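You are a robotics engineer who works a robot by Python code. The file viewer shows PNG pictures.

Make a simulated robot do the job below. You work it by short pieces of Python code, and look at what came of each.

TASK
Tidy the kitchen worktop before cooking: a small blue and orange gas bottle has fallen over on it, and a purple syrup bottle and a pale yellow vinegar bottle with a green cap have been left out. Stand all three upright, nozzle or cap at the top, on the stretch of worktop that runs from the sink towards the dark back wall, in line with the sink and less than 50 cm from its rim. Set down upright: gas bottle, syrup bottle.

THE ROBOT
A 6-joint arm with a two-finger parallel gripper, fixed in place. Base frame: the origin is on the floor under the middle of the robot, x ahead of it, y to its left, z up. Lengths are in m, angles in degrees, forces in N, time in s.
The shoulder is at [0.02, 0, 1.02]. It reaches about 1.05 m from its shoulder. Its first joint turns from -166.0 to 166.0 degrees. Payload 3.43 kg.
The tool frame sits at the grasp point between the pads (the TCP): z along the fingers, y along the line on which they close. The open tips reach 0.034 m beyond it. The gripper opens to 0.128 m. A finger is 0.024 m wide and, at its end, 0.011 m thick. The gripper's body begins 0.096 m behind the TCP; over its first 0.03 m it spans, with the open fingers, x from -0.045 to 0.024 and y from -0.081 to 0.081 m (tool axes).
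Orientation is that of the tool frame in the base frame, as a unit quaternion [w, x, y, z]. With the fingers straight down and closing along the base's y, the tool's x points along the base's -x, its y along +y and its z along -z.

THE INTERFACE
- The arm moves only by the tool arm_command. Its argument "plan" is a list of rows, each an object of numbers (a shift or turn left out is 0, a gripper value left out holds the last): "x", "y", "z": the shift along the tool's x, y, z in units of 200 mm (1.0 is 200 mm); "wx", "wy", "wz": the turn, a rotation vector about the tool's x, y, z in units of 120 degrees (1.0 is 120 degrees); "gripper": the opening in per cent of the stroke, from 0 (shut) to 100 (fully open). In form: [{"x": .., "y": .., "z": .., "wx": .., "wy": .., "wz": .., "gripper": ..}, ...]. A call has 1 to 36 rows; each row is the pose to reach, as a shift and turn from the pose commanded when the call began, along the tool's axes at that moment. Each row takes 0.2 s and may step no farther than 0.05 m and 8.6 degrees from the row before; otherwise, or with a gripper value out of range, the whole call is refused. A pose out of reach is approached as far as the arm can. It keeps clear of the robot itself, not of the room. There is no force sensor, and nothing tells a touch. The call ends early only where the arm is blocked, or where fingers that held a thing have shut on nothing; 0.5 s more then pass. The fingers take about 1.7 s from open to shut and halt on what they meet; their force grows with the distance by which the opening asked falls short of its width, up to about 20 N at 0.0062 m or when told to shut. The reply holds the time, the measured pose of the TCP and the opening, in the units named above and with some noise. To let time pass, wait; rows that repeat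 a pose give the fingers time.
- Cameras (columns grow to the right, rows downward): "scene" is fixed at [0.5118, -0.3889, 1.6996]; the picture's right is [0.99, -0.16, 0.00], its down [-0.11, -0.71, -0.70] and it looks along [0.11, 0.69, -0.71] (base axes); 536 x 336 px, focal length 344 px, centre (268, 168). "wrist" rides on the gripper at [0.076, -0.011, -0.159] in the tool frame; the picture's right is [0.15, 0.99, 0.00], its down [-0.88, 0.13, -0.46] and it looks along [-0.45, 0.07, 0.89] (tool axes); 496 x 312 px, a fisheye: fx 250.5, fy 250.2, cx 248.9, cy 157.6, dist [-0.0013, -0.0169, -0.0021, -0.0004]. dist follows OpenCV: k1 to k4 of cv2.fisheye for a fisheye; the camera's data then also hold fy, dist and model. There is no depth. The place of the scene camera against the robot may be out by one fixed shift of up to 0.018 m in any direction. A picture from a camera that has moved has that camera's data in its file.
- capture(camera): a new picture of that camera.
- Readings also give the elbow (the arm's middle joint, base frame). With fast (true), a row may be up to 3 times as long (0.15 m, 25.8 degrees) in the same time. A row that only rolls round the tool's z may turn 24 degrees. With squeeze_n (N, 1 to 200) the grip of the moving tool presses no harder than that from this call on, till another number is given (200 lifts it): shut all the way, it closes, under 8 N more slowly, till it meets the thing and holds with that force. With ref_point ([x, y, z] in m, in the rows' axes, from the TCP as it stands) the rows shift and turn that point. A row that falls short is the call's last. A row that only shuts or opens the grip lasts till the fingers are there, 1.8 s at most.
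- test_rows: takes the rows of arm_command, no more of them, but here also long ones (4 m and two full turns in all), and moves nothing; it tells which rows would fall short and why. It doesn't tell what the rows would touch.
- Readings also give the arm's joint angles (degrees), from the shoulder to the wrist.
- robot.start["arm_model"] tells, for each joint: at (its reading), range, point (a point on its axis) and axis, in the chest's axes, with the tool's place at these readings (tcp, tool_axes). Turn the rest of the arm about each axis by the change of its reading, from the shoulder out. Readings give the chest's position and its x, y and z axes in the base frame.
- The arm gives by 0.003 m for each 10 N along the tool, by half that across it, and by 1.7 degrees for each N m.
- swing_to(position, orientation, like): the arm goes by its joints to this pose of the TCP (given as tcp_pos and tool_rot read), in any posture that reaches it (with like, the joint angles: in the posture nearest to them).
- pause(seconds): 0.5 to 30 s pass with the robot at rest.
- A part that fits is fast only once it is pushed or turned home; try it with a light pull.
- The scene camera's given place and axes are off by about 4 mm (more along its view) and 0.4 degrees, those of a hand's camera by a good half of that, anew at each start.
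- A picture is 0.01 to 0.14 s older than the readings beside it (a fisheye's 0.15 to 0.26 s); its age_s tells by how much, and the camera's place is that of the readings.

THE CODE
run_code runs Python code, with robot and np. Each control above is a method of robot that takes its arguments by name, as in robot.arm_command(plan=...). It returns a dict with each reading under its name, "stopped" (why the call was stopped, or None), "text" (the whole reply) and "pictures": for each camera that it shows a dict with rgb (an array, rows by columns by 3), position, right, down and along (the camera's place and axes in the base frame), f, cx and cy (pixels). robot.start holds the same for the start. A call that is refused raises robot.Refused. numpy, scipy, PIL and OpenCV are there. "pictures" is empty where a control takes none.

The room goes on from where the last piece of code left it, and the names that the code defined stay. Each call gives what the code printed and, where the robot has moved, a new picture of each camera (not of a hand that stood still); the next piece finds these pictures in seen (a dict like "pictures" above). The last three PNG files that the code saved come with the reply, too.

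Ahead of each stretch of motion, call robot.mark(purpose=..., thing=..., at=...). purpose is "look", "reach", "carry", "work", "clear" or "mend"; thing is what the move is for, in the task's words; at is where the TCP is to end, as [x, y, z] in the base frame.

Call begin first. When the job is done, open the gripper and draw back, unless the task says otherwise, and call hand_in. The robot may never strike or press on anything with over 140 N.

Request:
begin()

```text
The code runs in /workdir/runs/start0.
t: 0.0
tcp_pos: [0.2617, 0.4199, 1.1511]
tool_rot: [0.0, -0.001, 1.0, 0.0]
grip_width: 0.1279
joint angles: [-60.0, 6.0, 0.0, 90.8, 0.0, 83.2, 60.0]
elbow: [0.061, 0.0709, 1.4125]
chest position: [0.0003, -0.0001, 1.0193]
chest axes: [[1.0, -0.0002, -0.0002], [0.0002, 1.0, -0.0001], [0.0002, 0.0001, 1.0]]
at 0 s; pictures: scene, wrist
```

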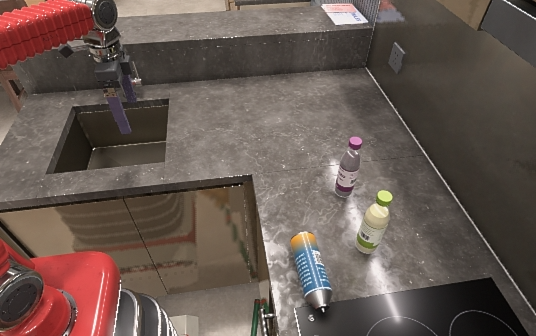

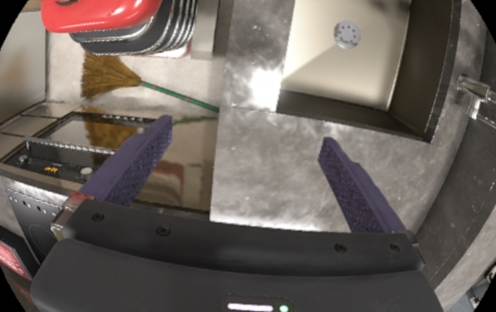

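```python
from PIL import Image
import cv2
s=robot.start
for k,v in s.items():
    if k!='pictures': print(k,v)
for c,p in s['pictures'].items():
    print(c,{k:v for k,v in p.items() if k!='rgb'})
im=Image.fromarray(s['pictures']['scene']['rgb'])
im.resize((536*3,336*3),Image.LANCZOS).save('a.png')
im.crop((270,120,420,330)).resize((150*6,210*6),Image.LANCZOS).save('b.png')
im=Image.fromarray(s['pictures']['wrist']['rgb'])
im.resize((496*3,312*3),Image.LANCZOS).save('c.png')
```

```text
stopped None
text t: 0.0
tcp_pos: [0.2617, 0.4199, 1.1511]
tool_rot: [0.0, -0.001, 1.0, 0.0]
grip_width: 0.1279
joint angles: [-60.0, 6.0, 0.0, 90.8, 0.0, 83.2, 60.0]
elbow: [0.061, 0.0709, 1.4125]
chest position: [0.0003, -0.0001, 1.0193]
chest axes: [[1.0, -0.0002, -0.0002], [0.0002, 1.0, -0.0001], [0.0002, 0.0001, 1.0]]
t 0.0
tcp_pos [0.2617, 0.4199, 1.1511]
tool_rot [0.0, -0.001, 1.0, 0.0]
grip_width 0.1279
joint angles [-60.0, 6.0, 0.0, 90.8, 0.0, 83.2, 60.0]
elbow [0.061, 0.0709, 1.4125]
chest position [0.0003, -0.0001, 1.0193]
chest axes [[1.0, -0.0002, -0.0002], [0.0002, 1.0, -0.0001], [0.0002, 0.0001, 1.0]]
arm_model {'at': [-60.02, 5.95, 0.0, 90.84, 0.0, 83.21, 60.02], 'range': [[-164.0, 164.0], [-84.0, 118.0], [0.0, 0.0], [2.0, 147.0], [-164.0, 164.0], [-115.0, 115.0], [-172.0, 172.0]], 'point': [[0.0199, 0.0, -0.1735], [0.0198, -0.0001, 0.0015], [0.026, 0.0107, 0.1204], [0.0603, 0.0702, 0.3936], [0.1265, 0.1848, 0.4182], [0.262, 0.4197, 0.3859], [0.262, 0.4197, 0.3159]], 'axis': [[0.0002, 0.0001, -1.0], [-0.8662, 0.4997, -0.0001], [0.0, 0.0, 0.0], [-0.8662, 0.4997, -0.0001], [0.4963, 0.8601, -0.1182], [-0.8662, 0.4997, -0.0001], [0.0002, 0.0001, -1.0]], 'slides': [False, False, False, False, False, False, False], 'tcp': [0.262, 0.4198, 0.1349], 'tool_axes': [[-1.0, 0.0001, -0.0002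], [0.0001, 1.0, 0.0001], [0.0002, 0.0001, -1.0]]}
scene {'position': array([ 0.5118, -0.3889,  1.6996]), 'right': array([ 0.9873, -0.1589,  0.    ]), 'down': array([-0.1136, -0.7058, -0.6993]), 'along': array([ 0.1111,  0.6904, -0.7149]), 'f': 344.0, 'cx': 268.0, 'cy': 168.0, 'age_s': 0.101}
wrist {'position': array([0.1863, 0.4072, 1.3098]), 'right': array([-1.442e-01,  9.896e-01,  9.000e-04]), 'down': array([0.8812, 0.1281, 0.455 ]), 'along': array([ 0.4501,  0.0664, -0.8905]), 'f': 250.5, 'cx': 248.9, 'cy': 157.6, 'fy': 250.2, 'dist': array([-0.0013, -0.0169, -0.0021, -0.0004]), 'model': 'fisheye', 'age_s': 0.176}
at 0 s; pictures: a.png, b.png, c.png
```

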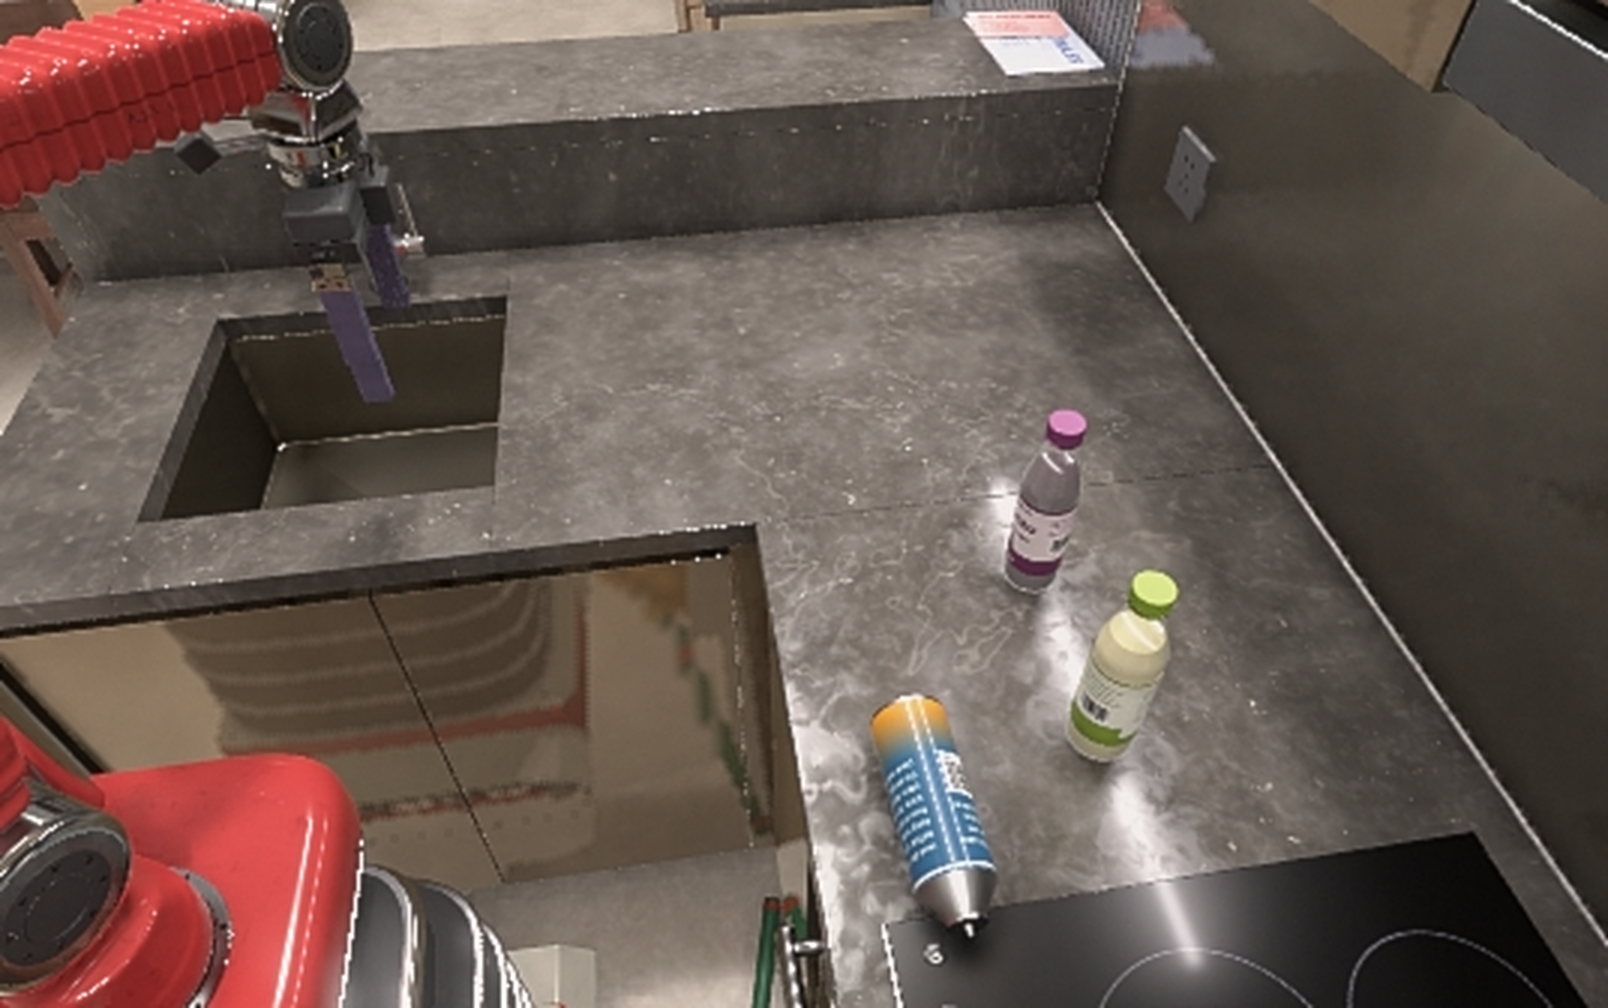

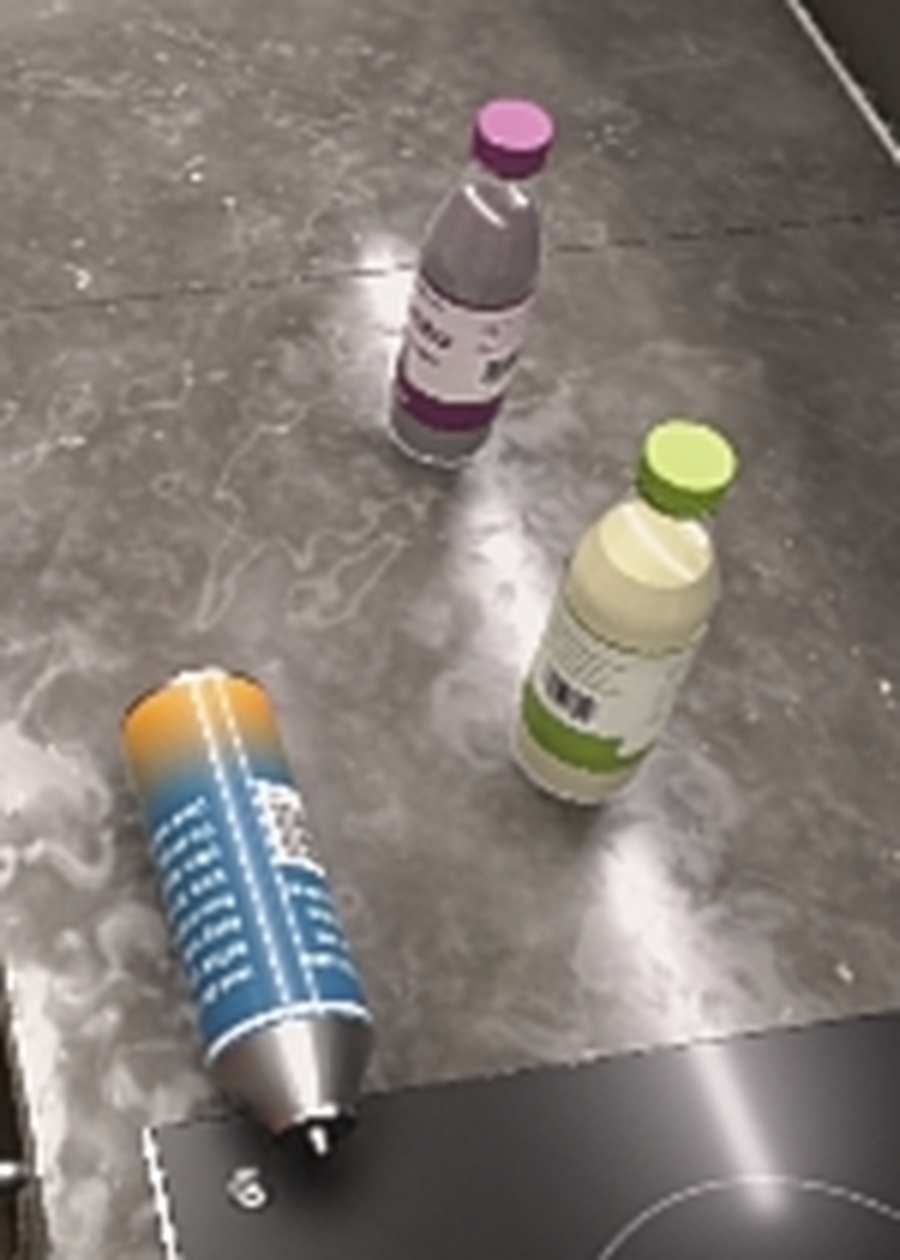

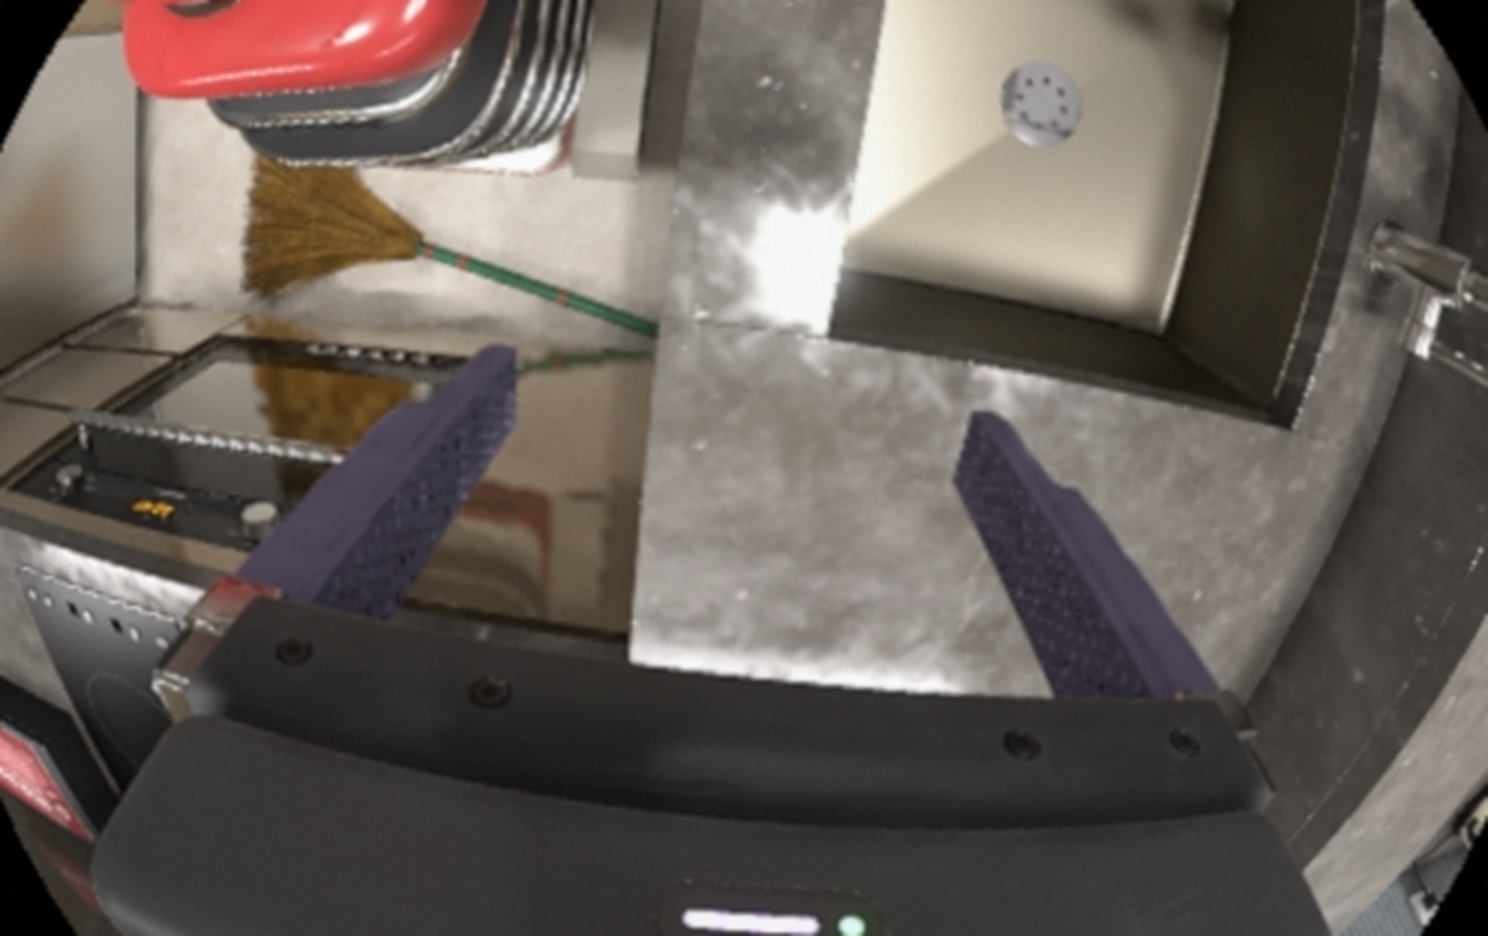

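```python
from scipy.spatial.transform import Rotation as Rot
from scipy.optimize import least_squares
np.set_printoptions(precision=4,suppress=True,linewidth=150)
def ray(p,u,v):
    if p.get('model')=='fisheye':
        x=(u-p['cx'])/p['f']; y=(v-p['cy'])/p['fy']; td=np.hypot(x,y); k=p['dist']; t=td
        for _ in range(30): t=td/(1+k[0]*t**2+k[1]*t**4+k[2]*t**6+k[3]*t**8)
        d=np.array([x/td*np.sin(t),y/td*np.sin(t),np.cos(t)])
    else:
        d=np.array([(u-p['cx'])/p['f'],(v-p['cy'])/p['f'],1])
    d=d[0]*p['right']+d[1]*p['down']+d[2]*p['along']
    return np.array(p['position']),d/np.linalg.norm(d)
def proj(p,X):
    X=np.atleast_2d(X)-p['position']
    x,y,z=X@p['right'],X@p['down'],X@p['along']
    if p.get('model')=='fisheye':
        r=np.hypot(x,y);t=np.arctan2(r,z);k=p['dist'];td=t*(1+k[0]*t**2+k[1]*t**4+k[2]*t**6+k[3]*t**8)
        return np.c_[p['cx']+p['f']*td*x/r,p['cy']+p['fy']*td*y/r]
    return np.c_[p['cx']+p['f']*x/z,p['cy']+p['f']*y/z]
def onz(p,u,v,z):
    o,d=ray(p,u,v); return o+d*(z-o[2])/d[2]
def tri(*rs):
    A=np.zeros((3,3));b=np.zeros(3)
    for o,d in rs:
        M=np.eye(3)-np.outer(d,d);A+=M;b+=M@o
    X=np.linalg.solve(A,b)
    return X,[float(np.linalg.norm(np.cross(X-o,d))) for o,d in rs]
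S0=s['pictures']['scene'];W0=s['pictures']['wrist']
for a,b in [((494,485),(829,338)),((508,296),(1294,428)),((755,523),(630,660))]:
    print(tri(ray(S0,a[0]/3,a[1]/3),ray(W0,b[0]/3,b[1]/3)))
# average several pictures
def avg(cam,n=6):
    ps=[robot.capture(camera=cam)['pictures'][cam] for _ in range(n)]
    p=dict(ps[0]); p['rgb']=np.mean([q['rgb'] for q in ps],0).round().astype(np.uint8)
    for k in ['position','right','down','along']: p[k]=np.mean([q[k] for q in ps],0)
    return p
S0=avg('scene');W0=avg('wrist')
from PIL import ImageDraw
def crop(p,box,k,name,pts=None,lines=None):
    im=Image.fromarray(p['rgb']).crop(box).resize(((box[2]-box[0])*k,(box[3]-box[1])*k),Image.BICUBIC)
    d=ImageDraw.Draw(im)
    if pts is not None:
        for u,v in proj(p,pts):
            x,y=(u-box[0])*k,(v-box[1])*k; d.ellipse((x-1.5,y-1.5,x+1.5,y+1.5),fill=(255,0,0))
    if lines is not None:
        for L in lines:
            uv=(proj(p,L)-box[:2])*k; d.line([tuple(a) for a in uv],fill=(255,0,0),width=1)
    im.save(name)
tips=np.array([[0.2617+dx,0.4199+dy,1.1511-0.034] for dx in(-.012,.012) for dy in (-.064,-.075,.064,.075)])
crop(S0,(80,40,180,150),9,'a.png',pts=tips)
crop(W0,(100,80,400,240),5,'b.png',pts=tips)
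```

```text
(array([0.3022, 0.472 , 0.8954]), [0.0005999952660491487, 0.0005999952660490648])
(array([0.3023, 0.8349, 0.8969]), [0.002786415438137303, 0.0027864154381374447])
(array([0.5786, 0.3766, 0.8814]), [0.0043503139929291345, 0.004350313992929231])
at 0 s; pictures: a.png, b.png
```

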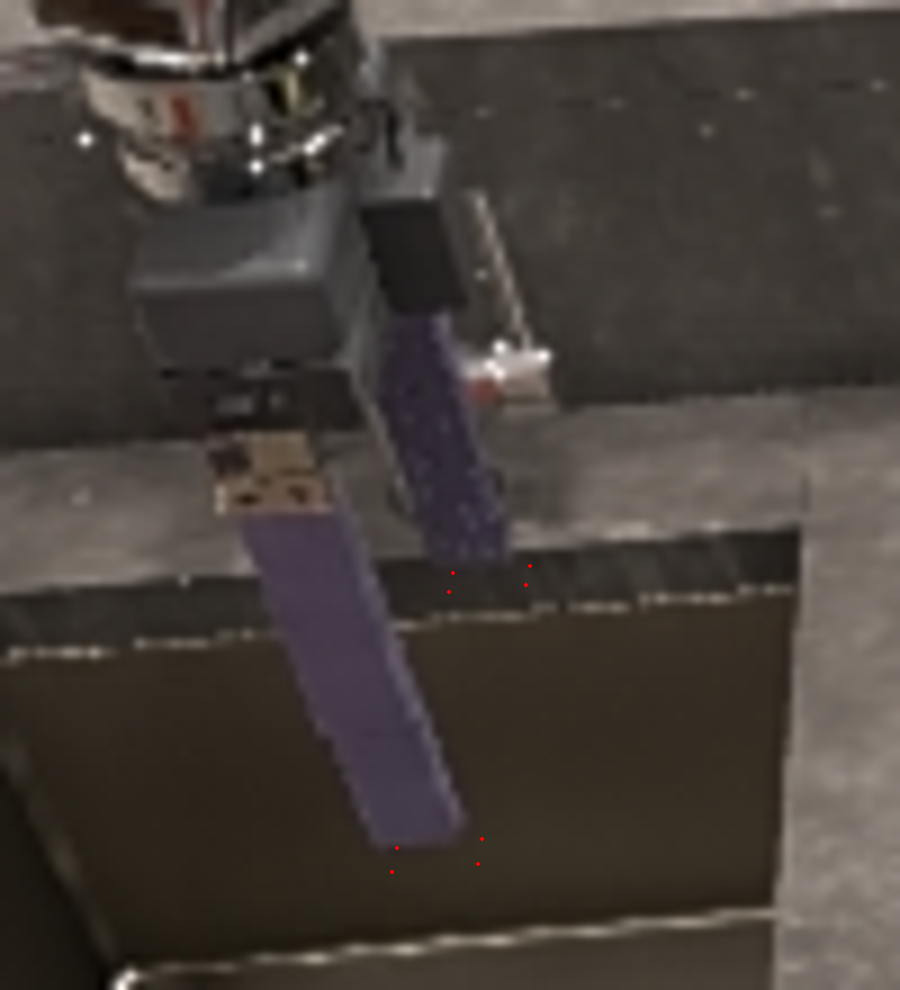

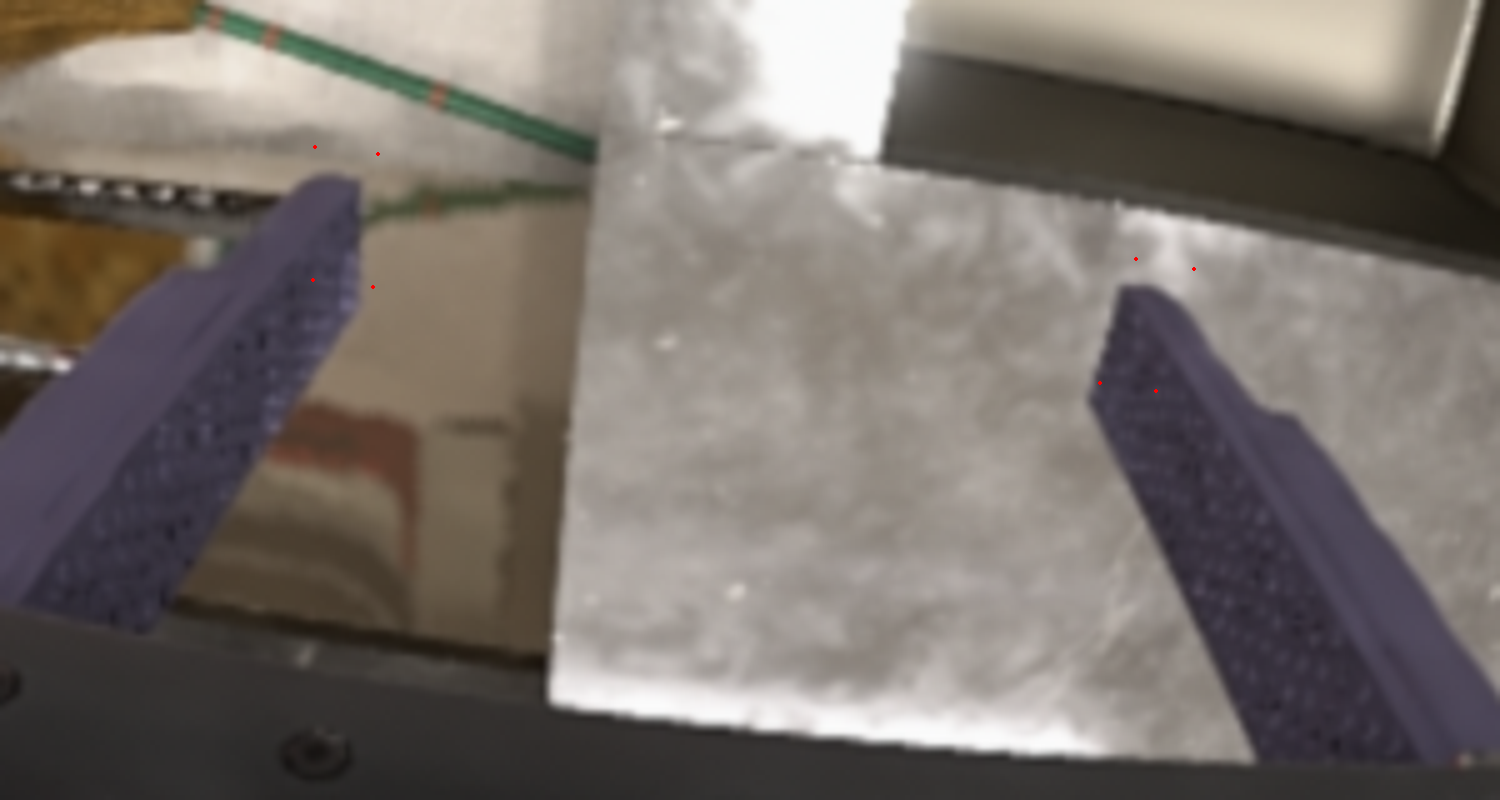

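```python
Z=0.90
for n,(u,v) in dict(sinkNR=(494,485),sinkFR=(508,296),sinkNL=(138,521),sinkFL=(219,320),inner=(755,523),wallcorner=(1098,203),wall2=(1590,915),edge=(835,1000),hob1=(884,922),hob2=(1475,832),back=(508,253)).items():
    print(n,onz(S0,u/3,v/3,Z))
crop(S0,(280,222,345,322),12,'a.png')
crop(S0,(322,128,377,208),14,'b.png')
crop(S0,(346,182,401,262),14,'c.png')
```

```text
sinkNR [0.3029 0.4666 0.9   ]
sinkFR [0.304  0.8346 0.9   ]
sinkNL [-0.0693  0.4711  0.9   ]
sinkFL [-0.0684  0.8389  0.9   ]
inner [0.5801 0.3636 0.9   ]
wallcorner [1.1777 0.9429 0.9   ]
wall2 [ 1.1701 -0.1569  0.9   ]
edge [ 0.5773 -0.1254  0.9   ]
hob1 [ 0.6253 -0.0747  0.9   ]
hob2 [ 1.1235 -0.0794  0.9   ]
back [0.2998 0.9432 0.9   ]
at 0 s; pictures: a.png, b.png, c.png
```

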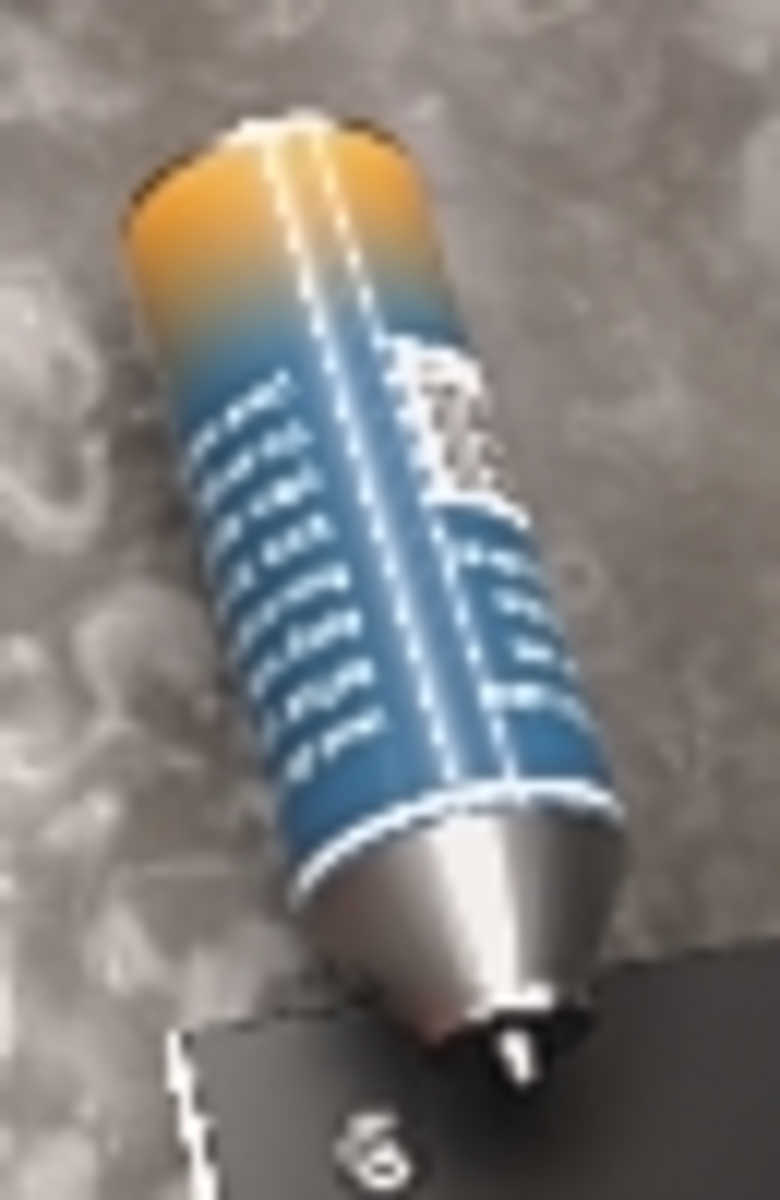

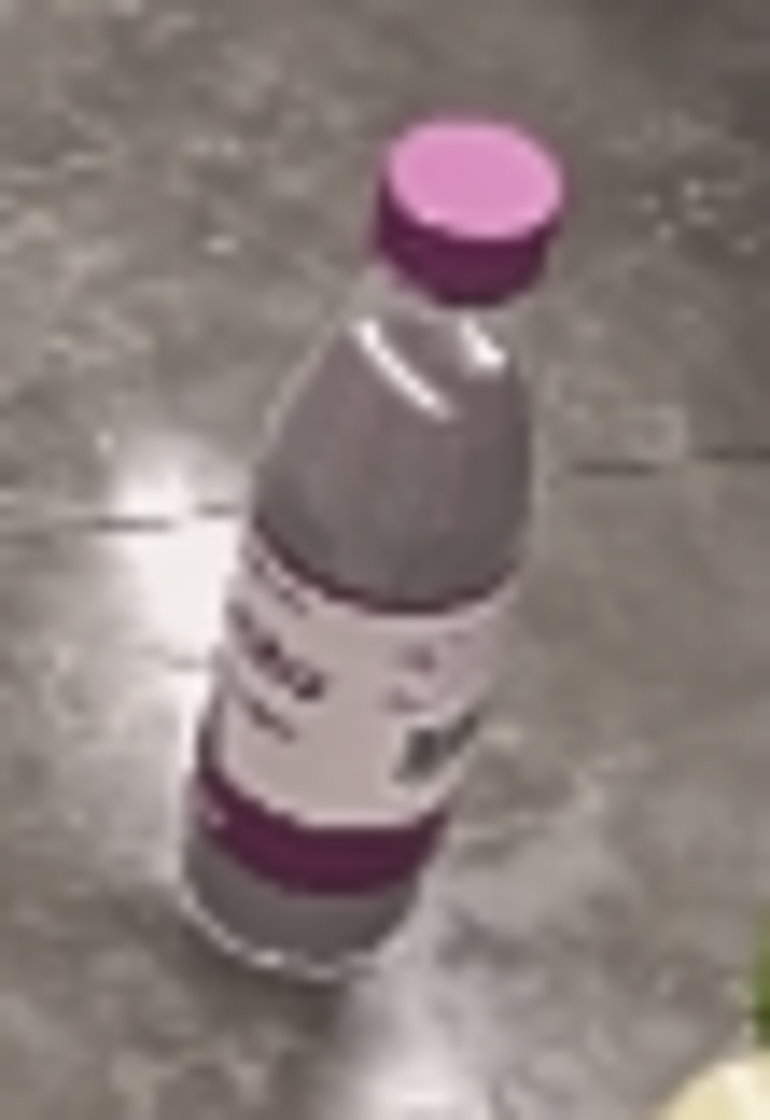

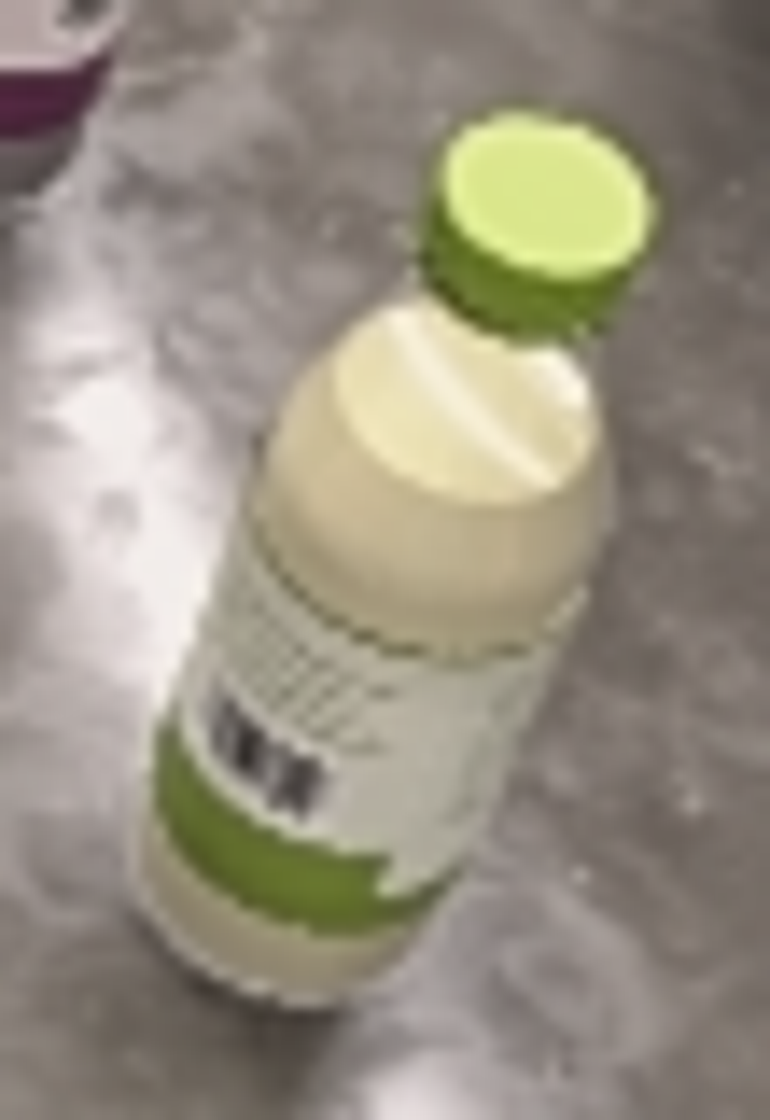

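```python
def circ(c,ax,r,n=40):
    ax=np.array(ax,float);ax/=np.linalg.norm(ax)
    a=np.cross(ax,[0.3,0.5,0.8]);a/=np.linalg.norm(a);b=np.cross(ax,a)
    t=np.linspace(0,2*np.pi,n)[:,None];return np.array(c)+r*(np.cos(t)*a+np.sin(t)*b)
def px(box,k,x,y): return box[0]+x/k,box[1]+y/k
bg=(280,222,345,322);bs=(322,128,377,208);bv=(346,182,401,262)
r=0.033
P=[onz(S0,*px(bg,12,*q),Z+r) for q in [(122,240),(422,170),(292,905),(625,820),(524,1085)]]
for q in P: print(q)
print(np.linalg.norm(P[0]-P[1]),np.linalg.norm(P[2]-P[3]))
gb=(P[0]+P[1])/2;gs=(P[2]+P[3])/2;ga=(gs-gb)/np.linalg.norm(gs-gb);print(gb,gs,ga,np.linalg.norm(gs-gb),np.linalg.norm(P[4]-gb))
crop(S0,bg,12,'a.png',lines=[circ(gb,ga,r),circ(gs,ga,r)])
def upright(box,k,base,cap,r,rc,name):
    b=onz(S0,*px(box,k,*base),Z)
    X,e=tri((b,np.array([0,0,1.])),ray(S0,*px(box,k,*cap)))
    X=onz(S0,*px(box,k,*cap),X[2])
    print(b,X,e)
    crop(S0,box,k,name,lines=[circ([X[0],X[1],Z+h],[0,0,1],r) for h in(0.003,0.03,0.06,0.09,0.12)]+[circ(X,[0,0,1],rc),circ(X-[0,0,.018],[0,0,1],rc)])
upright(bs,14,(298,878),(475,180),0.028,0.018,'b.png')
upright(bv,14,(282,875),(548,195),0.031,0.019,'c.png')
```

```text
[0.6449 0.0792 0.933 ]
[0.713 0.086 0.933]
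[ 0.6471 -0.069   0.933 ]
[ 0.7144 -0.0629  0.933 ]
[ 0.6814 -0.1089  0.933 ]
0.06837527643737652 0.06752585603290176
[0.6789 0.0826 0.933 ] [ 0.6807 -0.0659  0.933 ] [ 0.0121 -0.9999  0.    ] 0.14854837373731458 0.19148131980999197
[0.8477 0.2509 0.9   ] [0.8492 0.2502 1.102 ] [0.0008508497916131935, 0.0008508497916130697]
[0.8494 0.0595 0.9   ] [0.8505 0.0587 1.103 ] [0.0006622190467395042, 0.0006622190467396868]
at 0 s; pictures: a.png, b.png, c.png
```

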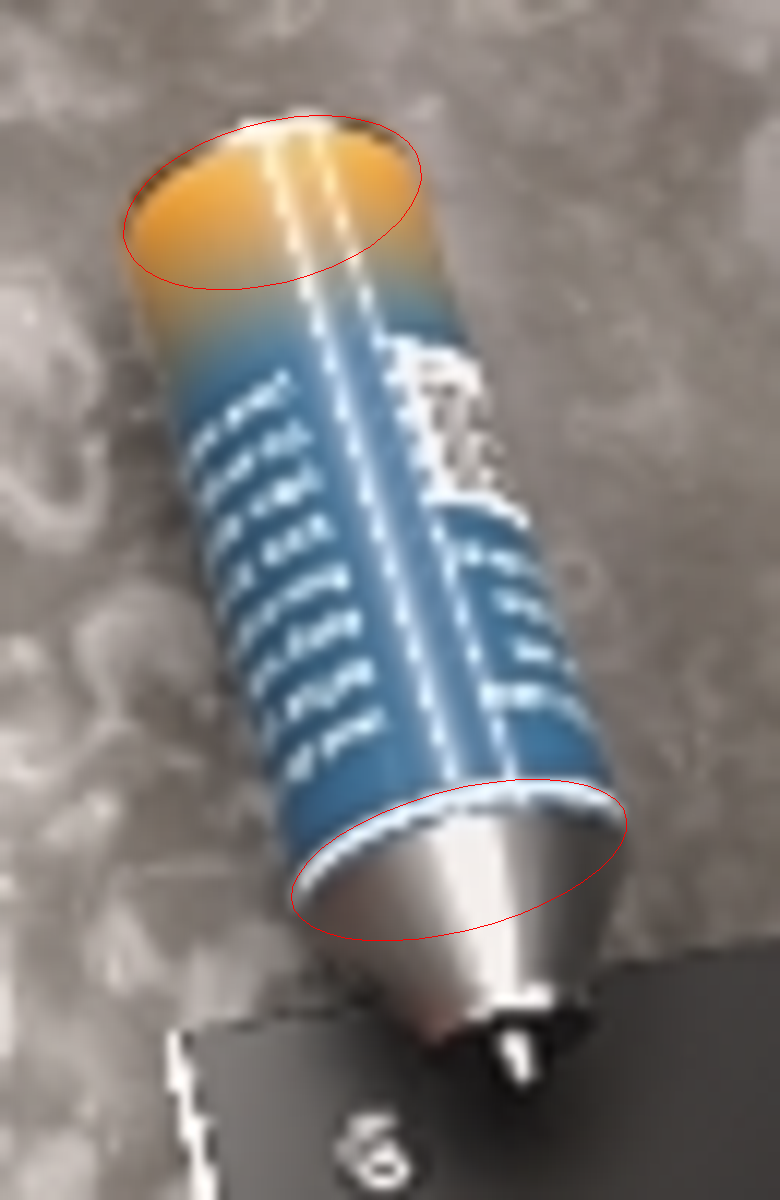

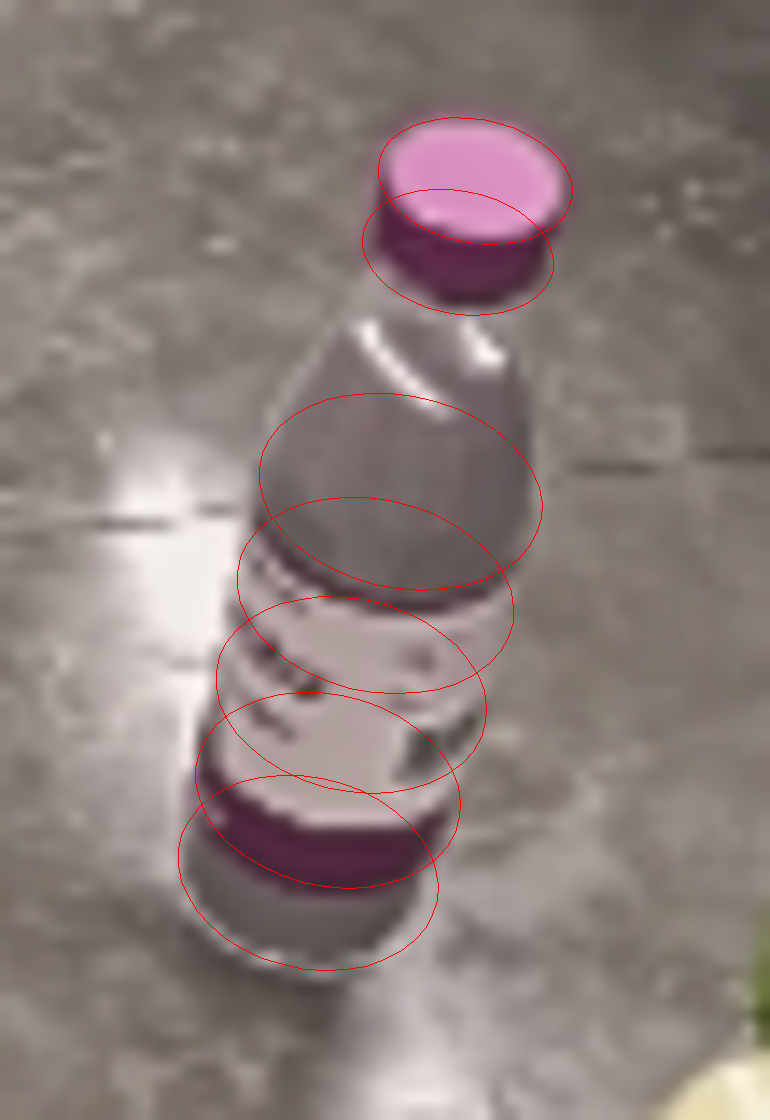

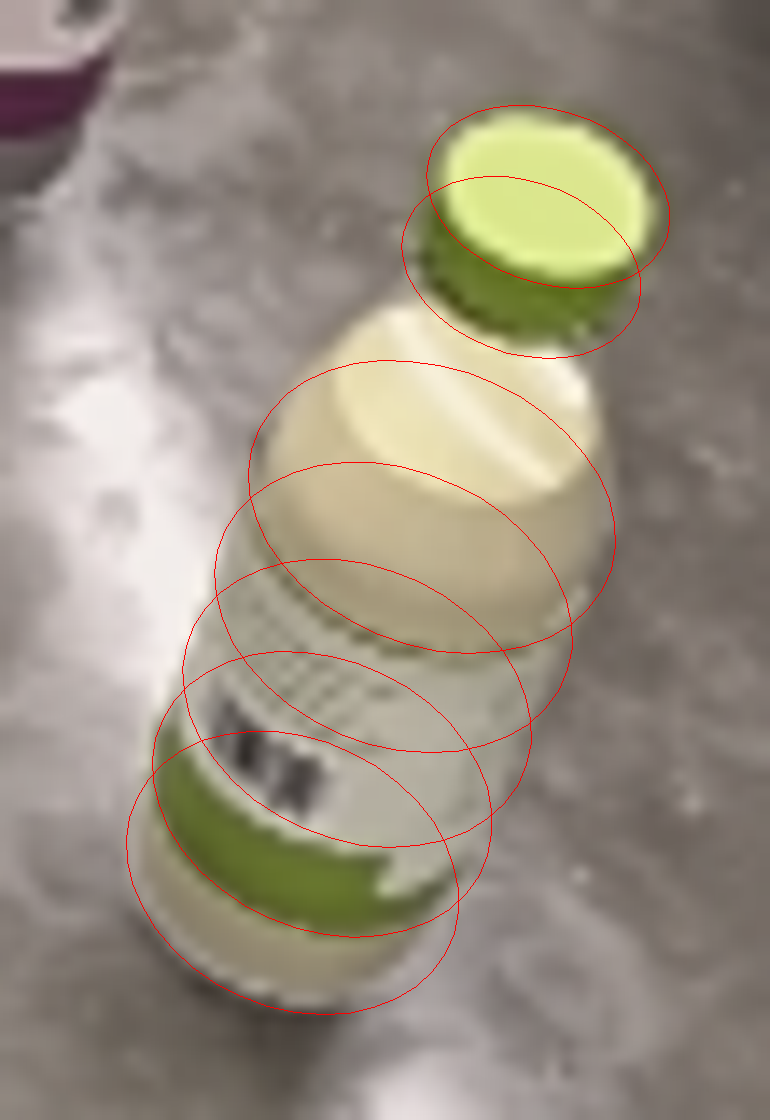

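```python
am=s['arm_model'];AT=np.array(am['at']);PT=np.array(am['point']);AX=np.array(am['axis']);RG=np.array(am['range']);CH=np.array([0.0,0,1.0193])
def fk(q,allp=False):
    R=np.eye(3);t=np.zeros(3);pts=[]
    for i in range(7):
        pts.append(R@PT[i]+t+CH)
        if i==2: continue
        Ri=Rot.from_rotvec(AX[i]/np.linalg.norm(AX[i])*np.radians(q[i]-AT[i])).as_matrix()
        t=t+R@(PT[i]-Ri@PT[i]);R=R@Ri
    p=R@np.array(am['tcp'])+t+CH;Rt=R@np.array(am['tool_axes']).T
    return (p,Rt,pts) if allp else (p,Rt)
IDX=[0,1,3,4,5,6]
def ik(p,R,q0):
    def f(x):
        q=np.zeros(7);q[IDX]=x;a,b=fk(q)
        return np.r_[(a-p)*5,Rot.from_matrix(b.T@R).as_rotvec()]
    r=least_squares(f,np.clip(np.array(q0)[IDX],RG[IDX,0]+.01,RG[IDX,1]-.01),bounds=(RG[IDX,0],RG[IDX,1]))
    q=np.zeros(7);q[IDX]=r.x;return q,np.linalg.norm(r.fun)
def q2R(q): return Rot.from_quat([q[1],q[2],q[3],q[0]]).as_matrix()
def side(yaw,pitch):
    y,p=np.radians([yaw,pitch]);z=np.array([np.cos(y)*np.cos(p),np.sin(y)*np.cos(p),-np.sin(p)]);x=np.array([np.cos(y)*np.sin(p),np.sin(y)*np.sin(p),np.cos(p)])
    return np.c_[x,np.cross(z,x),z]
def lying(a,phi):
    f=np.radians(phi);a=np.array(a,float);up=np.array([0,0,1.]);z=-a*np.sin(f)-up*np.cos(f);x=a*np.cos(f)-up*np.sin(f)
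    return np.c_[x,np.cross(z,x),z]
for phi in (20,30,40):
    Rg=lying([0,-1,0],phi);pg=np.array([0.68,0.0,0.945])
    q,e=ik(pg,Rg,[0,30,0,70,0,80,0]);print(phi,q,e)
    q,e=ik(pg-0.13*Rg[:,2],Rg,q);print(' pre',q,e)
    for yaw in (20,40,60):
        q,e=ik(np.array([0.40,0.64,0.99]),side(yaw,phi),[-55,30,0,100,-30,20,0]);print('  place',yaw,q,e)
for p,y in [((.85,.25,1.0),17),((.85,.06,1.0),4),((.555,.64,1.0),65),((.71,.64,1.0),65)]:
    for pit in (20,30,45):
        print(p,pit,ik(np.array(p),side(y,pit),[-20,30,0,100,0,10,0]))
rs=[robot.capture(camera='scene') for _ in range(6)]
for r_ in rs: print(r_.get('tcp_pos'),r_.get('tool_rot'))
```

```text
20 [   7.3995   39.0104    0.       74.6238   21.102    70.3555 -105.2694] 1.7222934003962136e-14
 pre [  11.1544   36.6007    0.       61.0464   19.6349   86.6021 -103.0704] 1.904283457654238e-09
  place 20 [-74.196   35.2353   0.      98.2421 -99.6835  50.634  -49.5685] 6.198339819503739e-10
  place 40 [ -67.8086   29.3397    0.      108.8556 -131.7815   36.0018  -31.9289] 1.8784195026340724e-15
  place 60 [ -62.1758   27.0963    0.      111.4794 -164.       27.9903  -13.3356] 0.10091224138760153
30 [  10.7544   40.9119    0.       74.0673   30.7797   73.6824 -111.8808] 7.993859105397418e-12
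 pre [  16.0848   39.5546    0.       60.05     28.7056   89.5581 -108.6669] 4.0326152530321085e-09
  place 20 [-72.7444  33.2524   0.      94.8852 -84.2384  43.8509 -64.6399] 1.2951975596889702e-15
  place 40 [ -66.8991   27.5355    0.      104.6618 -110.7458   24.7673  -53.1222] 5.9286479582610364e-12
  place 60 [ -60.6279   25.5432    0.      107.2566 -164.       12.3525  -15.3013] 0.0536716889510349
40 [  13.7245   43.4649    0.       73.3067   39.6733   77.9525 -117.5163] 1.692406767828805e-09
 pre [  20.3425   43.4862    0.       58.6718   37.1251   93.2843 -113.3531] 9.252986898494001e-09
  place 20 [-70.86    32.6293   0.      90.0905 -64.8053  41.0395 -83.6475] 3.3616861830789185e-15
  place 40 [-65.7475  27.389    0.      98.7962 -71.48    20.5449 -92.4595] 8.238383807644169e-13
  place 60 [ -59.0494   25.6226    0.      101.6728 -163.9999   -2.7981  -16.5947] 0.0006159390630994594
(0.85, 0.25, 1.0) 20 (array([ -18.2243,   40.3065,    0.    ,   86.4329, -164.    ,   16.3004,  -14.9246]), np.float64(0.06178383466915654))
(0.85, 0.25, 1.0) 30 (array([ -16.6927,   39.8823,    0.    ,   81.5691,  -10.4068,   -1.4633, -169.7589]), np.float64(4.0371501348834214e-09))
(0.85, 0.25, 1.0) 45 (array([ -17.7228,   42.761 ,    0.    ,   68.819 ,   -7.3468,   23.2041, -172.    ]), np.float64(0.04499001349644715))
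(0.85, 0.06, 1.0) 20 (array([  -5.9572,   36.0676,    0.    ,   94.1192, -164.    ,   19.816 ,  -14.368 ]), np.float64(0.06608244882172933))
(0.85, 0.06, 1.0) 30 (array([  -4.5795,   35.3248,    0.    ,   89.4341, -164.    ,    4.6738,  -15.6658]), np.float64(0.014902538921816647))
(0.85, 0.06, 1.0) 45 (array([  -4.9628,   37.4591,    0.    ,   78.0008,   -7.2964,   19.4241, -172.    ]), np.float64(0.03237439890101383))
(0.555, 0.64, 1.0) 20 (array([-44.403 ,  37.6434,   0.    ,  92.1183, 132.1743,  26.5118,  37.3252]), np.float64(1.6310106424055498e-10))
(0.555, 0.64, 1.0) 30 (array([-44.9943,  36.8197,   0.    ,  87.0149,  97.2431,  17.3933,  72.0943]), np.float64(6.573082096939643e-16))
(0.555, 0.64, 1.0) 45 (array([-46.1684,  38.9531,   0.    ,  75.2366,  31.6181,  25.826 , 137.4432]), np.float64(1.2378703304340087e-11))
(0.71, 0.64, 1.0) 20 (array([-35.835 ,  54.4826,   0.    ,  60.5946,  94.729 ,  27.3696,  73.8683]), np.float64(3.73682631815113e-11))
(0.71, 0.64, 1.0) 30 (array([-36.5266,  55.4132,   0.    ,  52.9621,  60.3953,  28.3642, 107.6709]), np.float64(1.1316141599791605e-12))
(0.71, 0.64, 1.0) 45 (array([-37.9236,  64.4597,   0.    ,  28.2566,  25.4458,  48.5305, 142.629 ]), np.float64(2.3860627415074607e-12))
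None None
None None
None None
None None
None None
None None
at 0 s; pictures: none, as the robot has not moved
```

```python
FL=np.diag([-1.,-1,1])
def sideU(yaw,pitch): return side(yaw,pitch)@FL
def lyingU(a,phi): return lying(a,phi)@FL
cur={'p':np.array(s['tcp_pos']),'R':q2R([0,0,1,0]),'q':np.array(s['joint angles']),'g':100.}
def bez(P,t):
    P=[np.array(p,float) for p in P]
    while len(P)>1: P=[a*(1-t)+b*t for a,b in zip(P[:-1],P[1:])]
    return P[0]
def ss(t,a,b):
    x=np.clip((t-a)/(b-a),0,1);return x*x*(3-2*x)
def slerp(R0,R1,t): return R0@Rot.from_rotvec(Rot.from_matrix(R0.T@R1).as_rotvec()*t).as_matrix()
def sample(fn,vmax=0.042,wmax=7.5,acc=0.3,dec=0.25,v1=0.0):
    T=np.linspace(0,1,601);PP=[fn(t) for t in T]
    d=[max(np.linalg.norm(b[0]-a[0])/vmax,np.degrees(Rot.from_matrix(a[1].T@b[1]).magnitude())/wmax,1e-7) for a,b in zip(PP[:-1],PP[1:])]
    L=np.r_[0,np.cumsum(d)];m=(L[1:]+L[:-1])/2
    v=np.minimum(1,np.minimum(np.sqrt(2*acc*m),np.sqrt(v1**2+2*dec*(L[-1]-m))))
    tt=np.r_[0,np.cumsum(np.array(d)/v)];n=int(np.ceil(tt[-1]))
    return [fn(np.interp(tt[-1]*(i+1)/n,tt,T)) for i in range(n)]
def path(ctrl,R1=None,rot=(0,1),g=None,gt=(0,1),st=None,**kw):
    st=st or cur;R0=st['R'];R1=R0 if R1 is None else R1;g0=st['g'];g=g0 if g is None else g
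    return sample(lambda t:(bez([st['p']]+list(ctrl),t),slerp(R0,R1,ss(t,*rot)),g0+(g-g0)*np.clip((t-gt[0])/(gt[1]-gt[0]),0,1)),**kw)
def rows(poses):
    out=[]
    for p,R,g in poses:
        d=cur['R'].T@(p-cur['p'])/0.2;w=np.degrees(Rot.from_matrix(cur['R'].T@R).as_rotvec())/120
        out.append(dict(x=float(d[0]),y=float(d[1]),z=float(d[2]),wx=float(w[0]),wy=float(w[1]),wz=float(w[2]),gripper=float(g)))
    return out
def check(poses,q=None):
    q=cur['q'] if q is None else q
    for p,R,g in poses:
        q,e=ik(p,R,q);print(p,np.round(q[IDX]),'%.3f'%e,round(g))
    return q
def go(poses,**kw):
    global last
    last=robot.arm_command(plan=rows(poses),**kw)
    cur.update(p=poses[-1][0].copy(),R=poses[-1][1].copy(),g=poses[-1][2],q=np.array(last['joint angles']))
    print(last['text']);print('stopped',last['stopped'],'pos err',np.array(last['tcp_pos'])-cur['p'],'rot err',np.degrees(Rot.from_matrix(q2R(last['tool_rot'])@cur['R'].T).as_rotvec()))
    return last
Rg=lyingU([0.01,-1,0]/np.linalg.norm([0.01,-1,0]),45);pg=np.array([0.682,0.0,0.943])
pre=pg-0.125*Rg[:,2]
P1=path([[0.45,0.28,1.16],[0.67,-0.07,1.14],pre],Rg,rot=(0,0.95),g=85)
q=check(P1);print(len(P1));print(robot.test_rows(plan=rows(P1))['text'])
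q,e=ik(pg,Rg,q)
P2=path([pg+[0,0,0.2],[0.60,0.35,1.10],[0.40,0.64,1.15],[0.40,0.64,1.01]],sideU(75,45),rot=(0.08,0.85),st=dict(p=pg,R=Rg,g=0))
check(P2,q)
o,d=ray(S0,1440/3,92/3);print('cabinet corner on wall',o+d*(1.175-o[0])/d[0])
```

```text
[0.2678 0.4153 1.1514] [-59.   6.  91.   0.  83.  59.] 0.000 100
[0.283  0.4033 1.152 ] [-57.   5.  92.   0.  83.  57.] 0.000 99
[0.3068 0.3831 1.1526] [-53.   5.  92.   1.  83.  54.] 0.000 99
[0.3363 0.3558 1.153 ] [-47.   5.  93.   3.  83.  51.] 0.000 98
[0.3651 0.3271 1.1527] [-41.   5.  93.   5.  83.  48.] 0.000 97
[0.393  0.2974 1.152 ] [-35.   5.  92.   7.  83.  46.] 0.000 97
[0.4201 0.2671 1.1506] [-28.   6.  92.  10.  84.  45.] 0.000 96
[0.4466 0.2362 1.1486] [-22.   8.  91.  13.  85.  44.] 0.000 95
[0.4724 0.2048 1.146 ] [-16.  10.  89.  16.  86.  43.] 0.000 94
[0.4976 0.1731 1.1427] [-11.  12.  87.  19.  87.  44.] 0.000 94
[0.5217 0.1419 1.1386] [-5. 15. 84. 22. 89. 45.] 0.000 93
[0.5446 0.1115 1.1339] [-1. 18. 81. 25. 90. 47.] 0.000 92
[0.5666 0.0814 1.1282] [ 4. 22. 78. 28. 92. 49.] 0.000 92
[0.588  0.0515 1.1214] [ 8. 25. 75. 31. 93. 52.] 0.000 91
[0.6091 0.0215 1.113 ] [12. 29. 72. 34. 94. 55.] 0.000 90
[ 0.6301 -0.0091  1.1022] [15. 33. 68. 36. 95. 59.] 0.000 89
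[ 0.6512 -0.0404  1.0873] [18. 38. 64. 39. 96. 63.] 0.000 88
[ 0.668  -0.0658  1.0692] [20. 42. 60. 41. 96. 65.] 0.000 87
[ 0.678  -0.081   1.0511] [21. 45. 58. 41. 96. 66.] 0.000 86
[ 0.682  -0.0871  1.0372] [22. 46. 57. 41. 96. 65.] 0.000 85
[ 0.6829 -0.0884  1.0314] [22. 46. 57. 41. 95. 64.] 0.000 85
21
every row is in reach
[0.6819 0.0002 0.9509] [15. 45. 72. 44. 81. 60.] 0.000 0
[0.6813 0.0028 0.9707] [15. 44. 71. 43. 83. 62.] 0.000 0
[0.6785 0.0138 1.0006] [14. 41. 71. 43. 84. 64.] 0.000 0
[0.6715 0.0389 1.0318] [12. 38. 72. 44. 84. 64.] 0.000 0
[0.6624 0.0691 1.0533] [ 9. 35. 74. 44. 83. 59.] 0.000 0
[0.654  0.0954 1.0661] [ 7. 32. 76. 43. 81. 54.] 0.000 0
[0.6458 0.1199 1.0753] [ 5. 30. 78. 43. 80. 49.] 0.000 0
[0.6377 0.1433 1.0823] [ 2. 28. 80. 43. 78. 43.] 0.000 0
[0.6296 0.166  1.0879] [ 0. 26. 82. 43. 76. 38.] 0.000 0
[0.6214 0.1883 1.0925] [-2. 24. 83. 43. 74. 32.] 0.000 0
[0.6131 0.2102 1.0963] [-5. 23. 85. 43. 72. 27.] 0.000 0
[0.6046 0.232  1.0994] [-7. 22. 86. 43. 69. 21.] 0.000 0
[0.596  0.2535 1.102 ] [-9. 20. 88. 42. 67. 16.] 0.000 0
[0.5871 0.2751 1.1041] [-12.  19.  89.  42.  65.  10.] 0.000 0
[0.5781 0.2966 1.1059] [-14.  18.  90.  42.  62.   5.] 0.000 0
[0.5689 0.3181 1.1072] [-17.  17.  91.  42.  60.  -1.] 0.000 0
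[0.5594 0.3398 1.1081] [-19.  16.  92.  42.  57.  -6.] 0.000 0
[0.5495 0.3616 1.1087] [-22.  16.  93.  42.  55. -12.] 0.000 0
[0.5394 0.3837 1.1089] [-25.  15.  94.  42.  52. -17.] 0.000 0
[0.5288 0.4061 1.1087] [-27.  15.  95.  41.  50. -22.] 0.000 0
[0.5178 0.429  1.1081] [-30.  15.  95.  41.  47. -28.] 0.000 0
[0.5061 0.4525 1.1068] [-33.  15.  95.  41.  44. -33.] 0.000 0
[0.4937 0.477  1.1049] [-36.  15.  95.  41.  42. -38.] 0.000 0
[0.4801 0.503  1.1019] [-39.  16.  95.  40.  39. -43.] 0.000 0
[0.4646 0.5316 1.0972] [-42.  17.  95.  40.  36. -48.] 0.000 0
[0.4458 0.5652 1.0889] [-46.  18.  95.  39.  33. -52.] 0.000 0
[0.4261 0.5987 1.075 ] [-50.  20.  94.  38.  29. -53.] 0.000 0
[0.4102 0.6245 1.0546] [-53.  23.  93.  38.  26. -51.] 0.000 0
[0.4022 0.6367 1.0325] [-54.  25.  94.  39.  23. -52.] 0.000 0
[0.4002 0.6398 1.0165] [-54.  26.  95.  42.  22. -55.] 0.000 0
[0.4  0.64 1.01] [-54.  26.  95.  43.  21. -56.] 0.000 0
cabinet corner on wall [1.175  0.3691 1.3218]
at 0 s; pictures: scene, wrist
```

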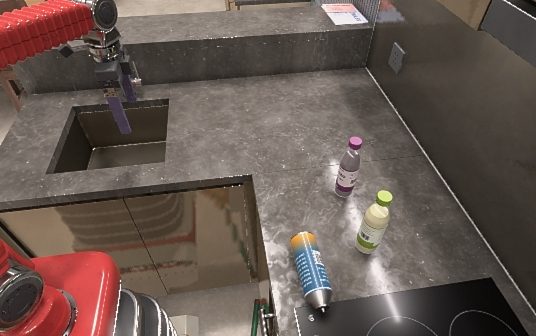

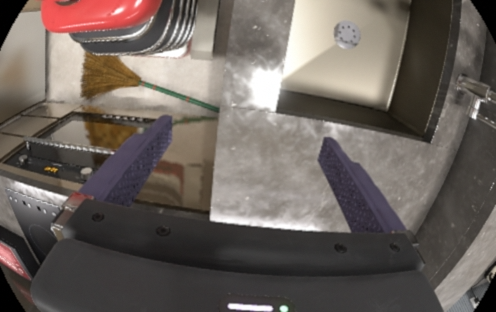

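```python
robot.mark(purpose='reach',thing='gas bottle',at=[float(v) for v in pg])
go(P1)
W1=avg('wrist');S1=avg('scene')
crop(W1,(0,0,496,312),3,'a.png',lines=[circ(gb,ga,r),circ(gs,ga,r),circ([.8505,.0587,Z],[0,0,1],.03),circ([.8505,.0587,1.103],[0,0,1],.017),circ([.8492,.2502,Z],[0,0,1],.028),circ([.8492,.2502,1.102],[0,0,1],.017)],pts=[[.5801,.3636,Z],[.6253,-.0747,Z],[.3029,.4666,Z]])
```

```text
t: 5.2
tcp_pos: [0.6829, -0.0885, 1.0317]
tool_rot: [-0.271, 0.65, 0.656, 0.27]
grip_width: 0.1097
joint angles: [21.8, 46.2, 0.0, 57.3, 41.2, 95.4, 64.6]
elbow: [0.31, -0.1174, 1.2667]
joints allow a turn about the tool's z of: [100.0, -230.0]
chest position: [0.0006, -0.0002, 1.0193]
chest axes: [[1.0, -0.0001, -0.0005], [0.0001, 1.0, 0.0], [0.0005, 0.0, 1.0]]
stopped None pos err [ 0.     -0.0001  0.0003] rot err [ 0.0033 -0.1112 -0.0926]
at 5 s; pictures: scene, wrist, a.png
```

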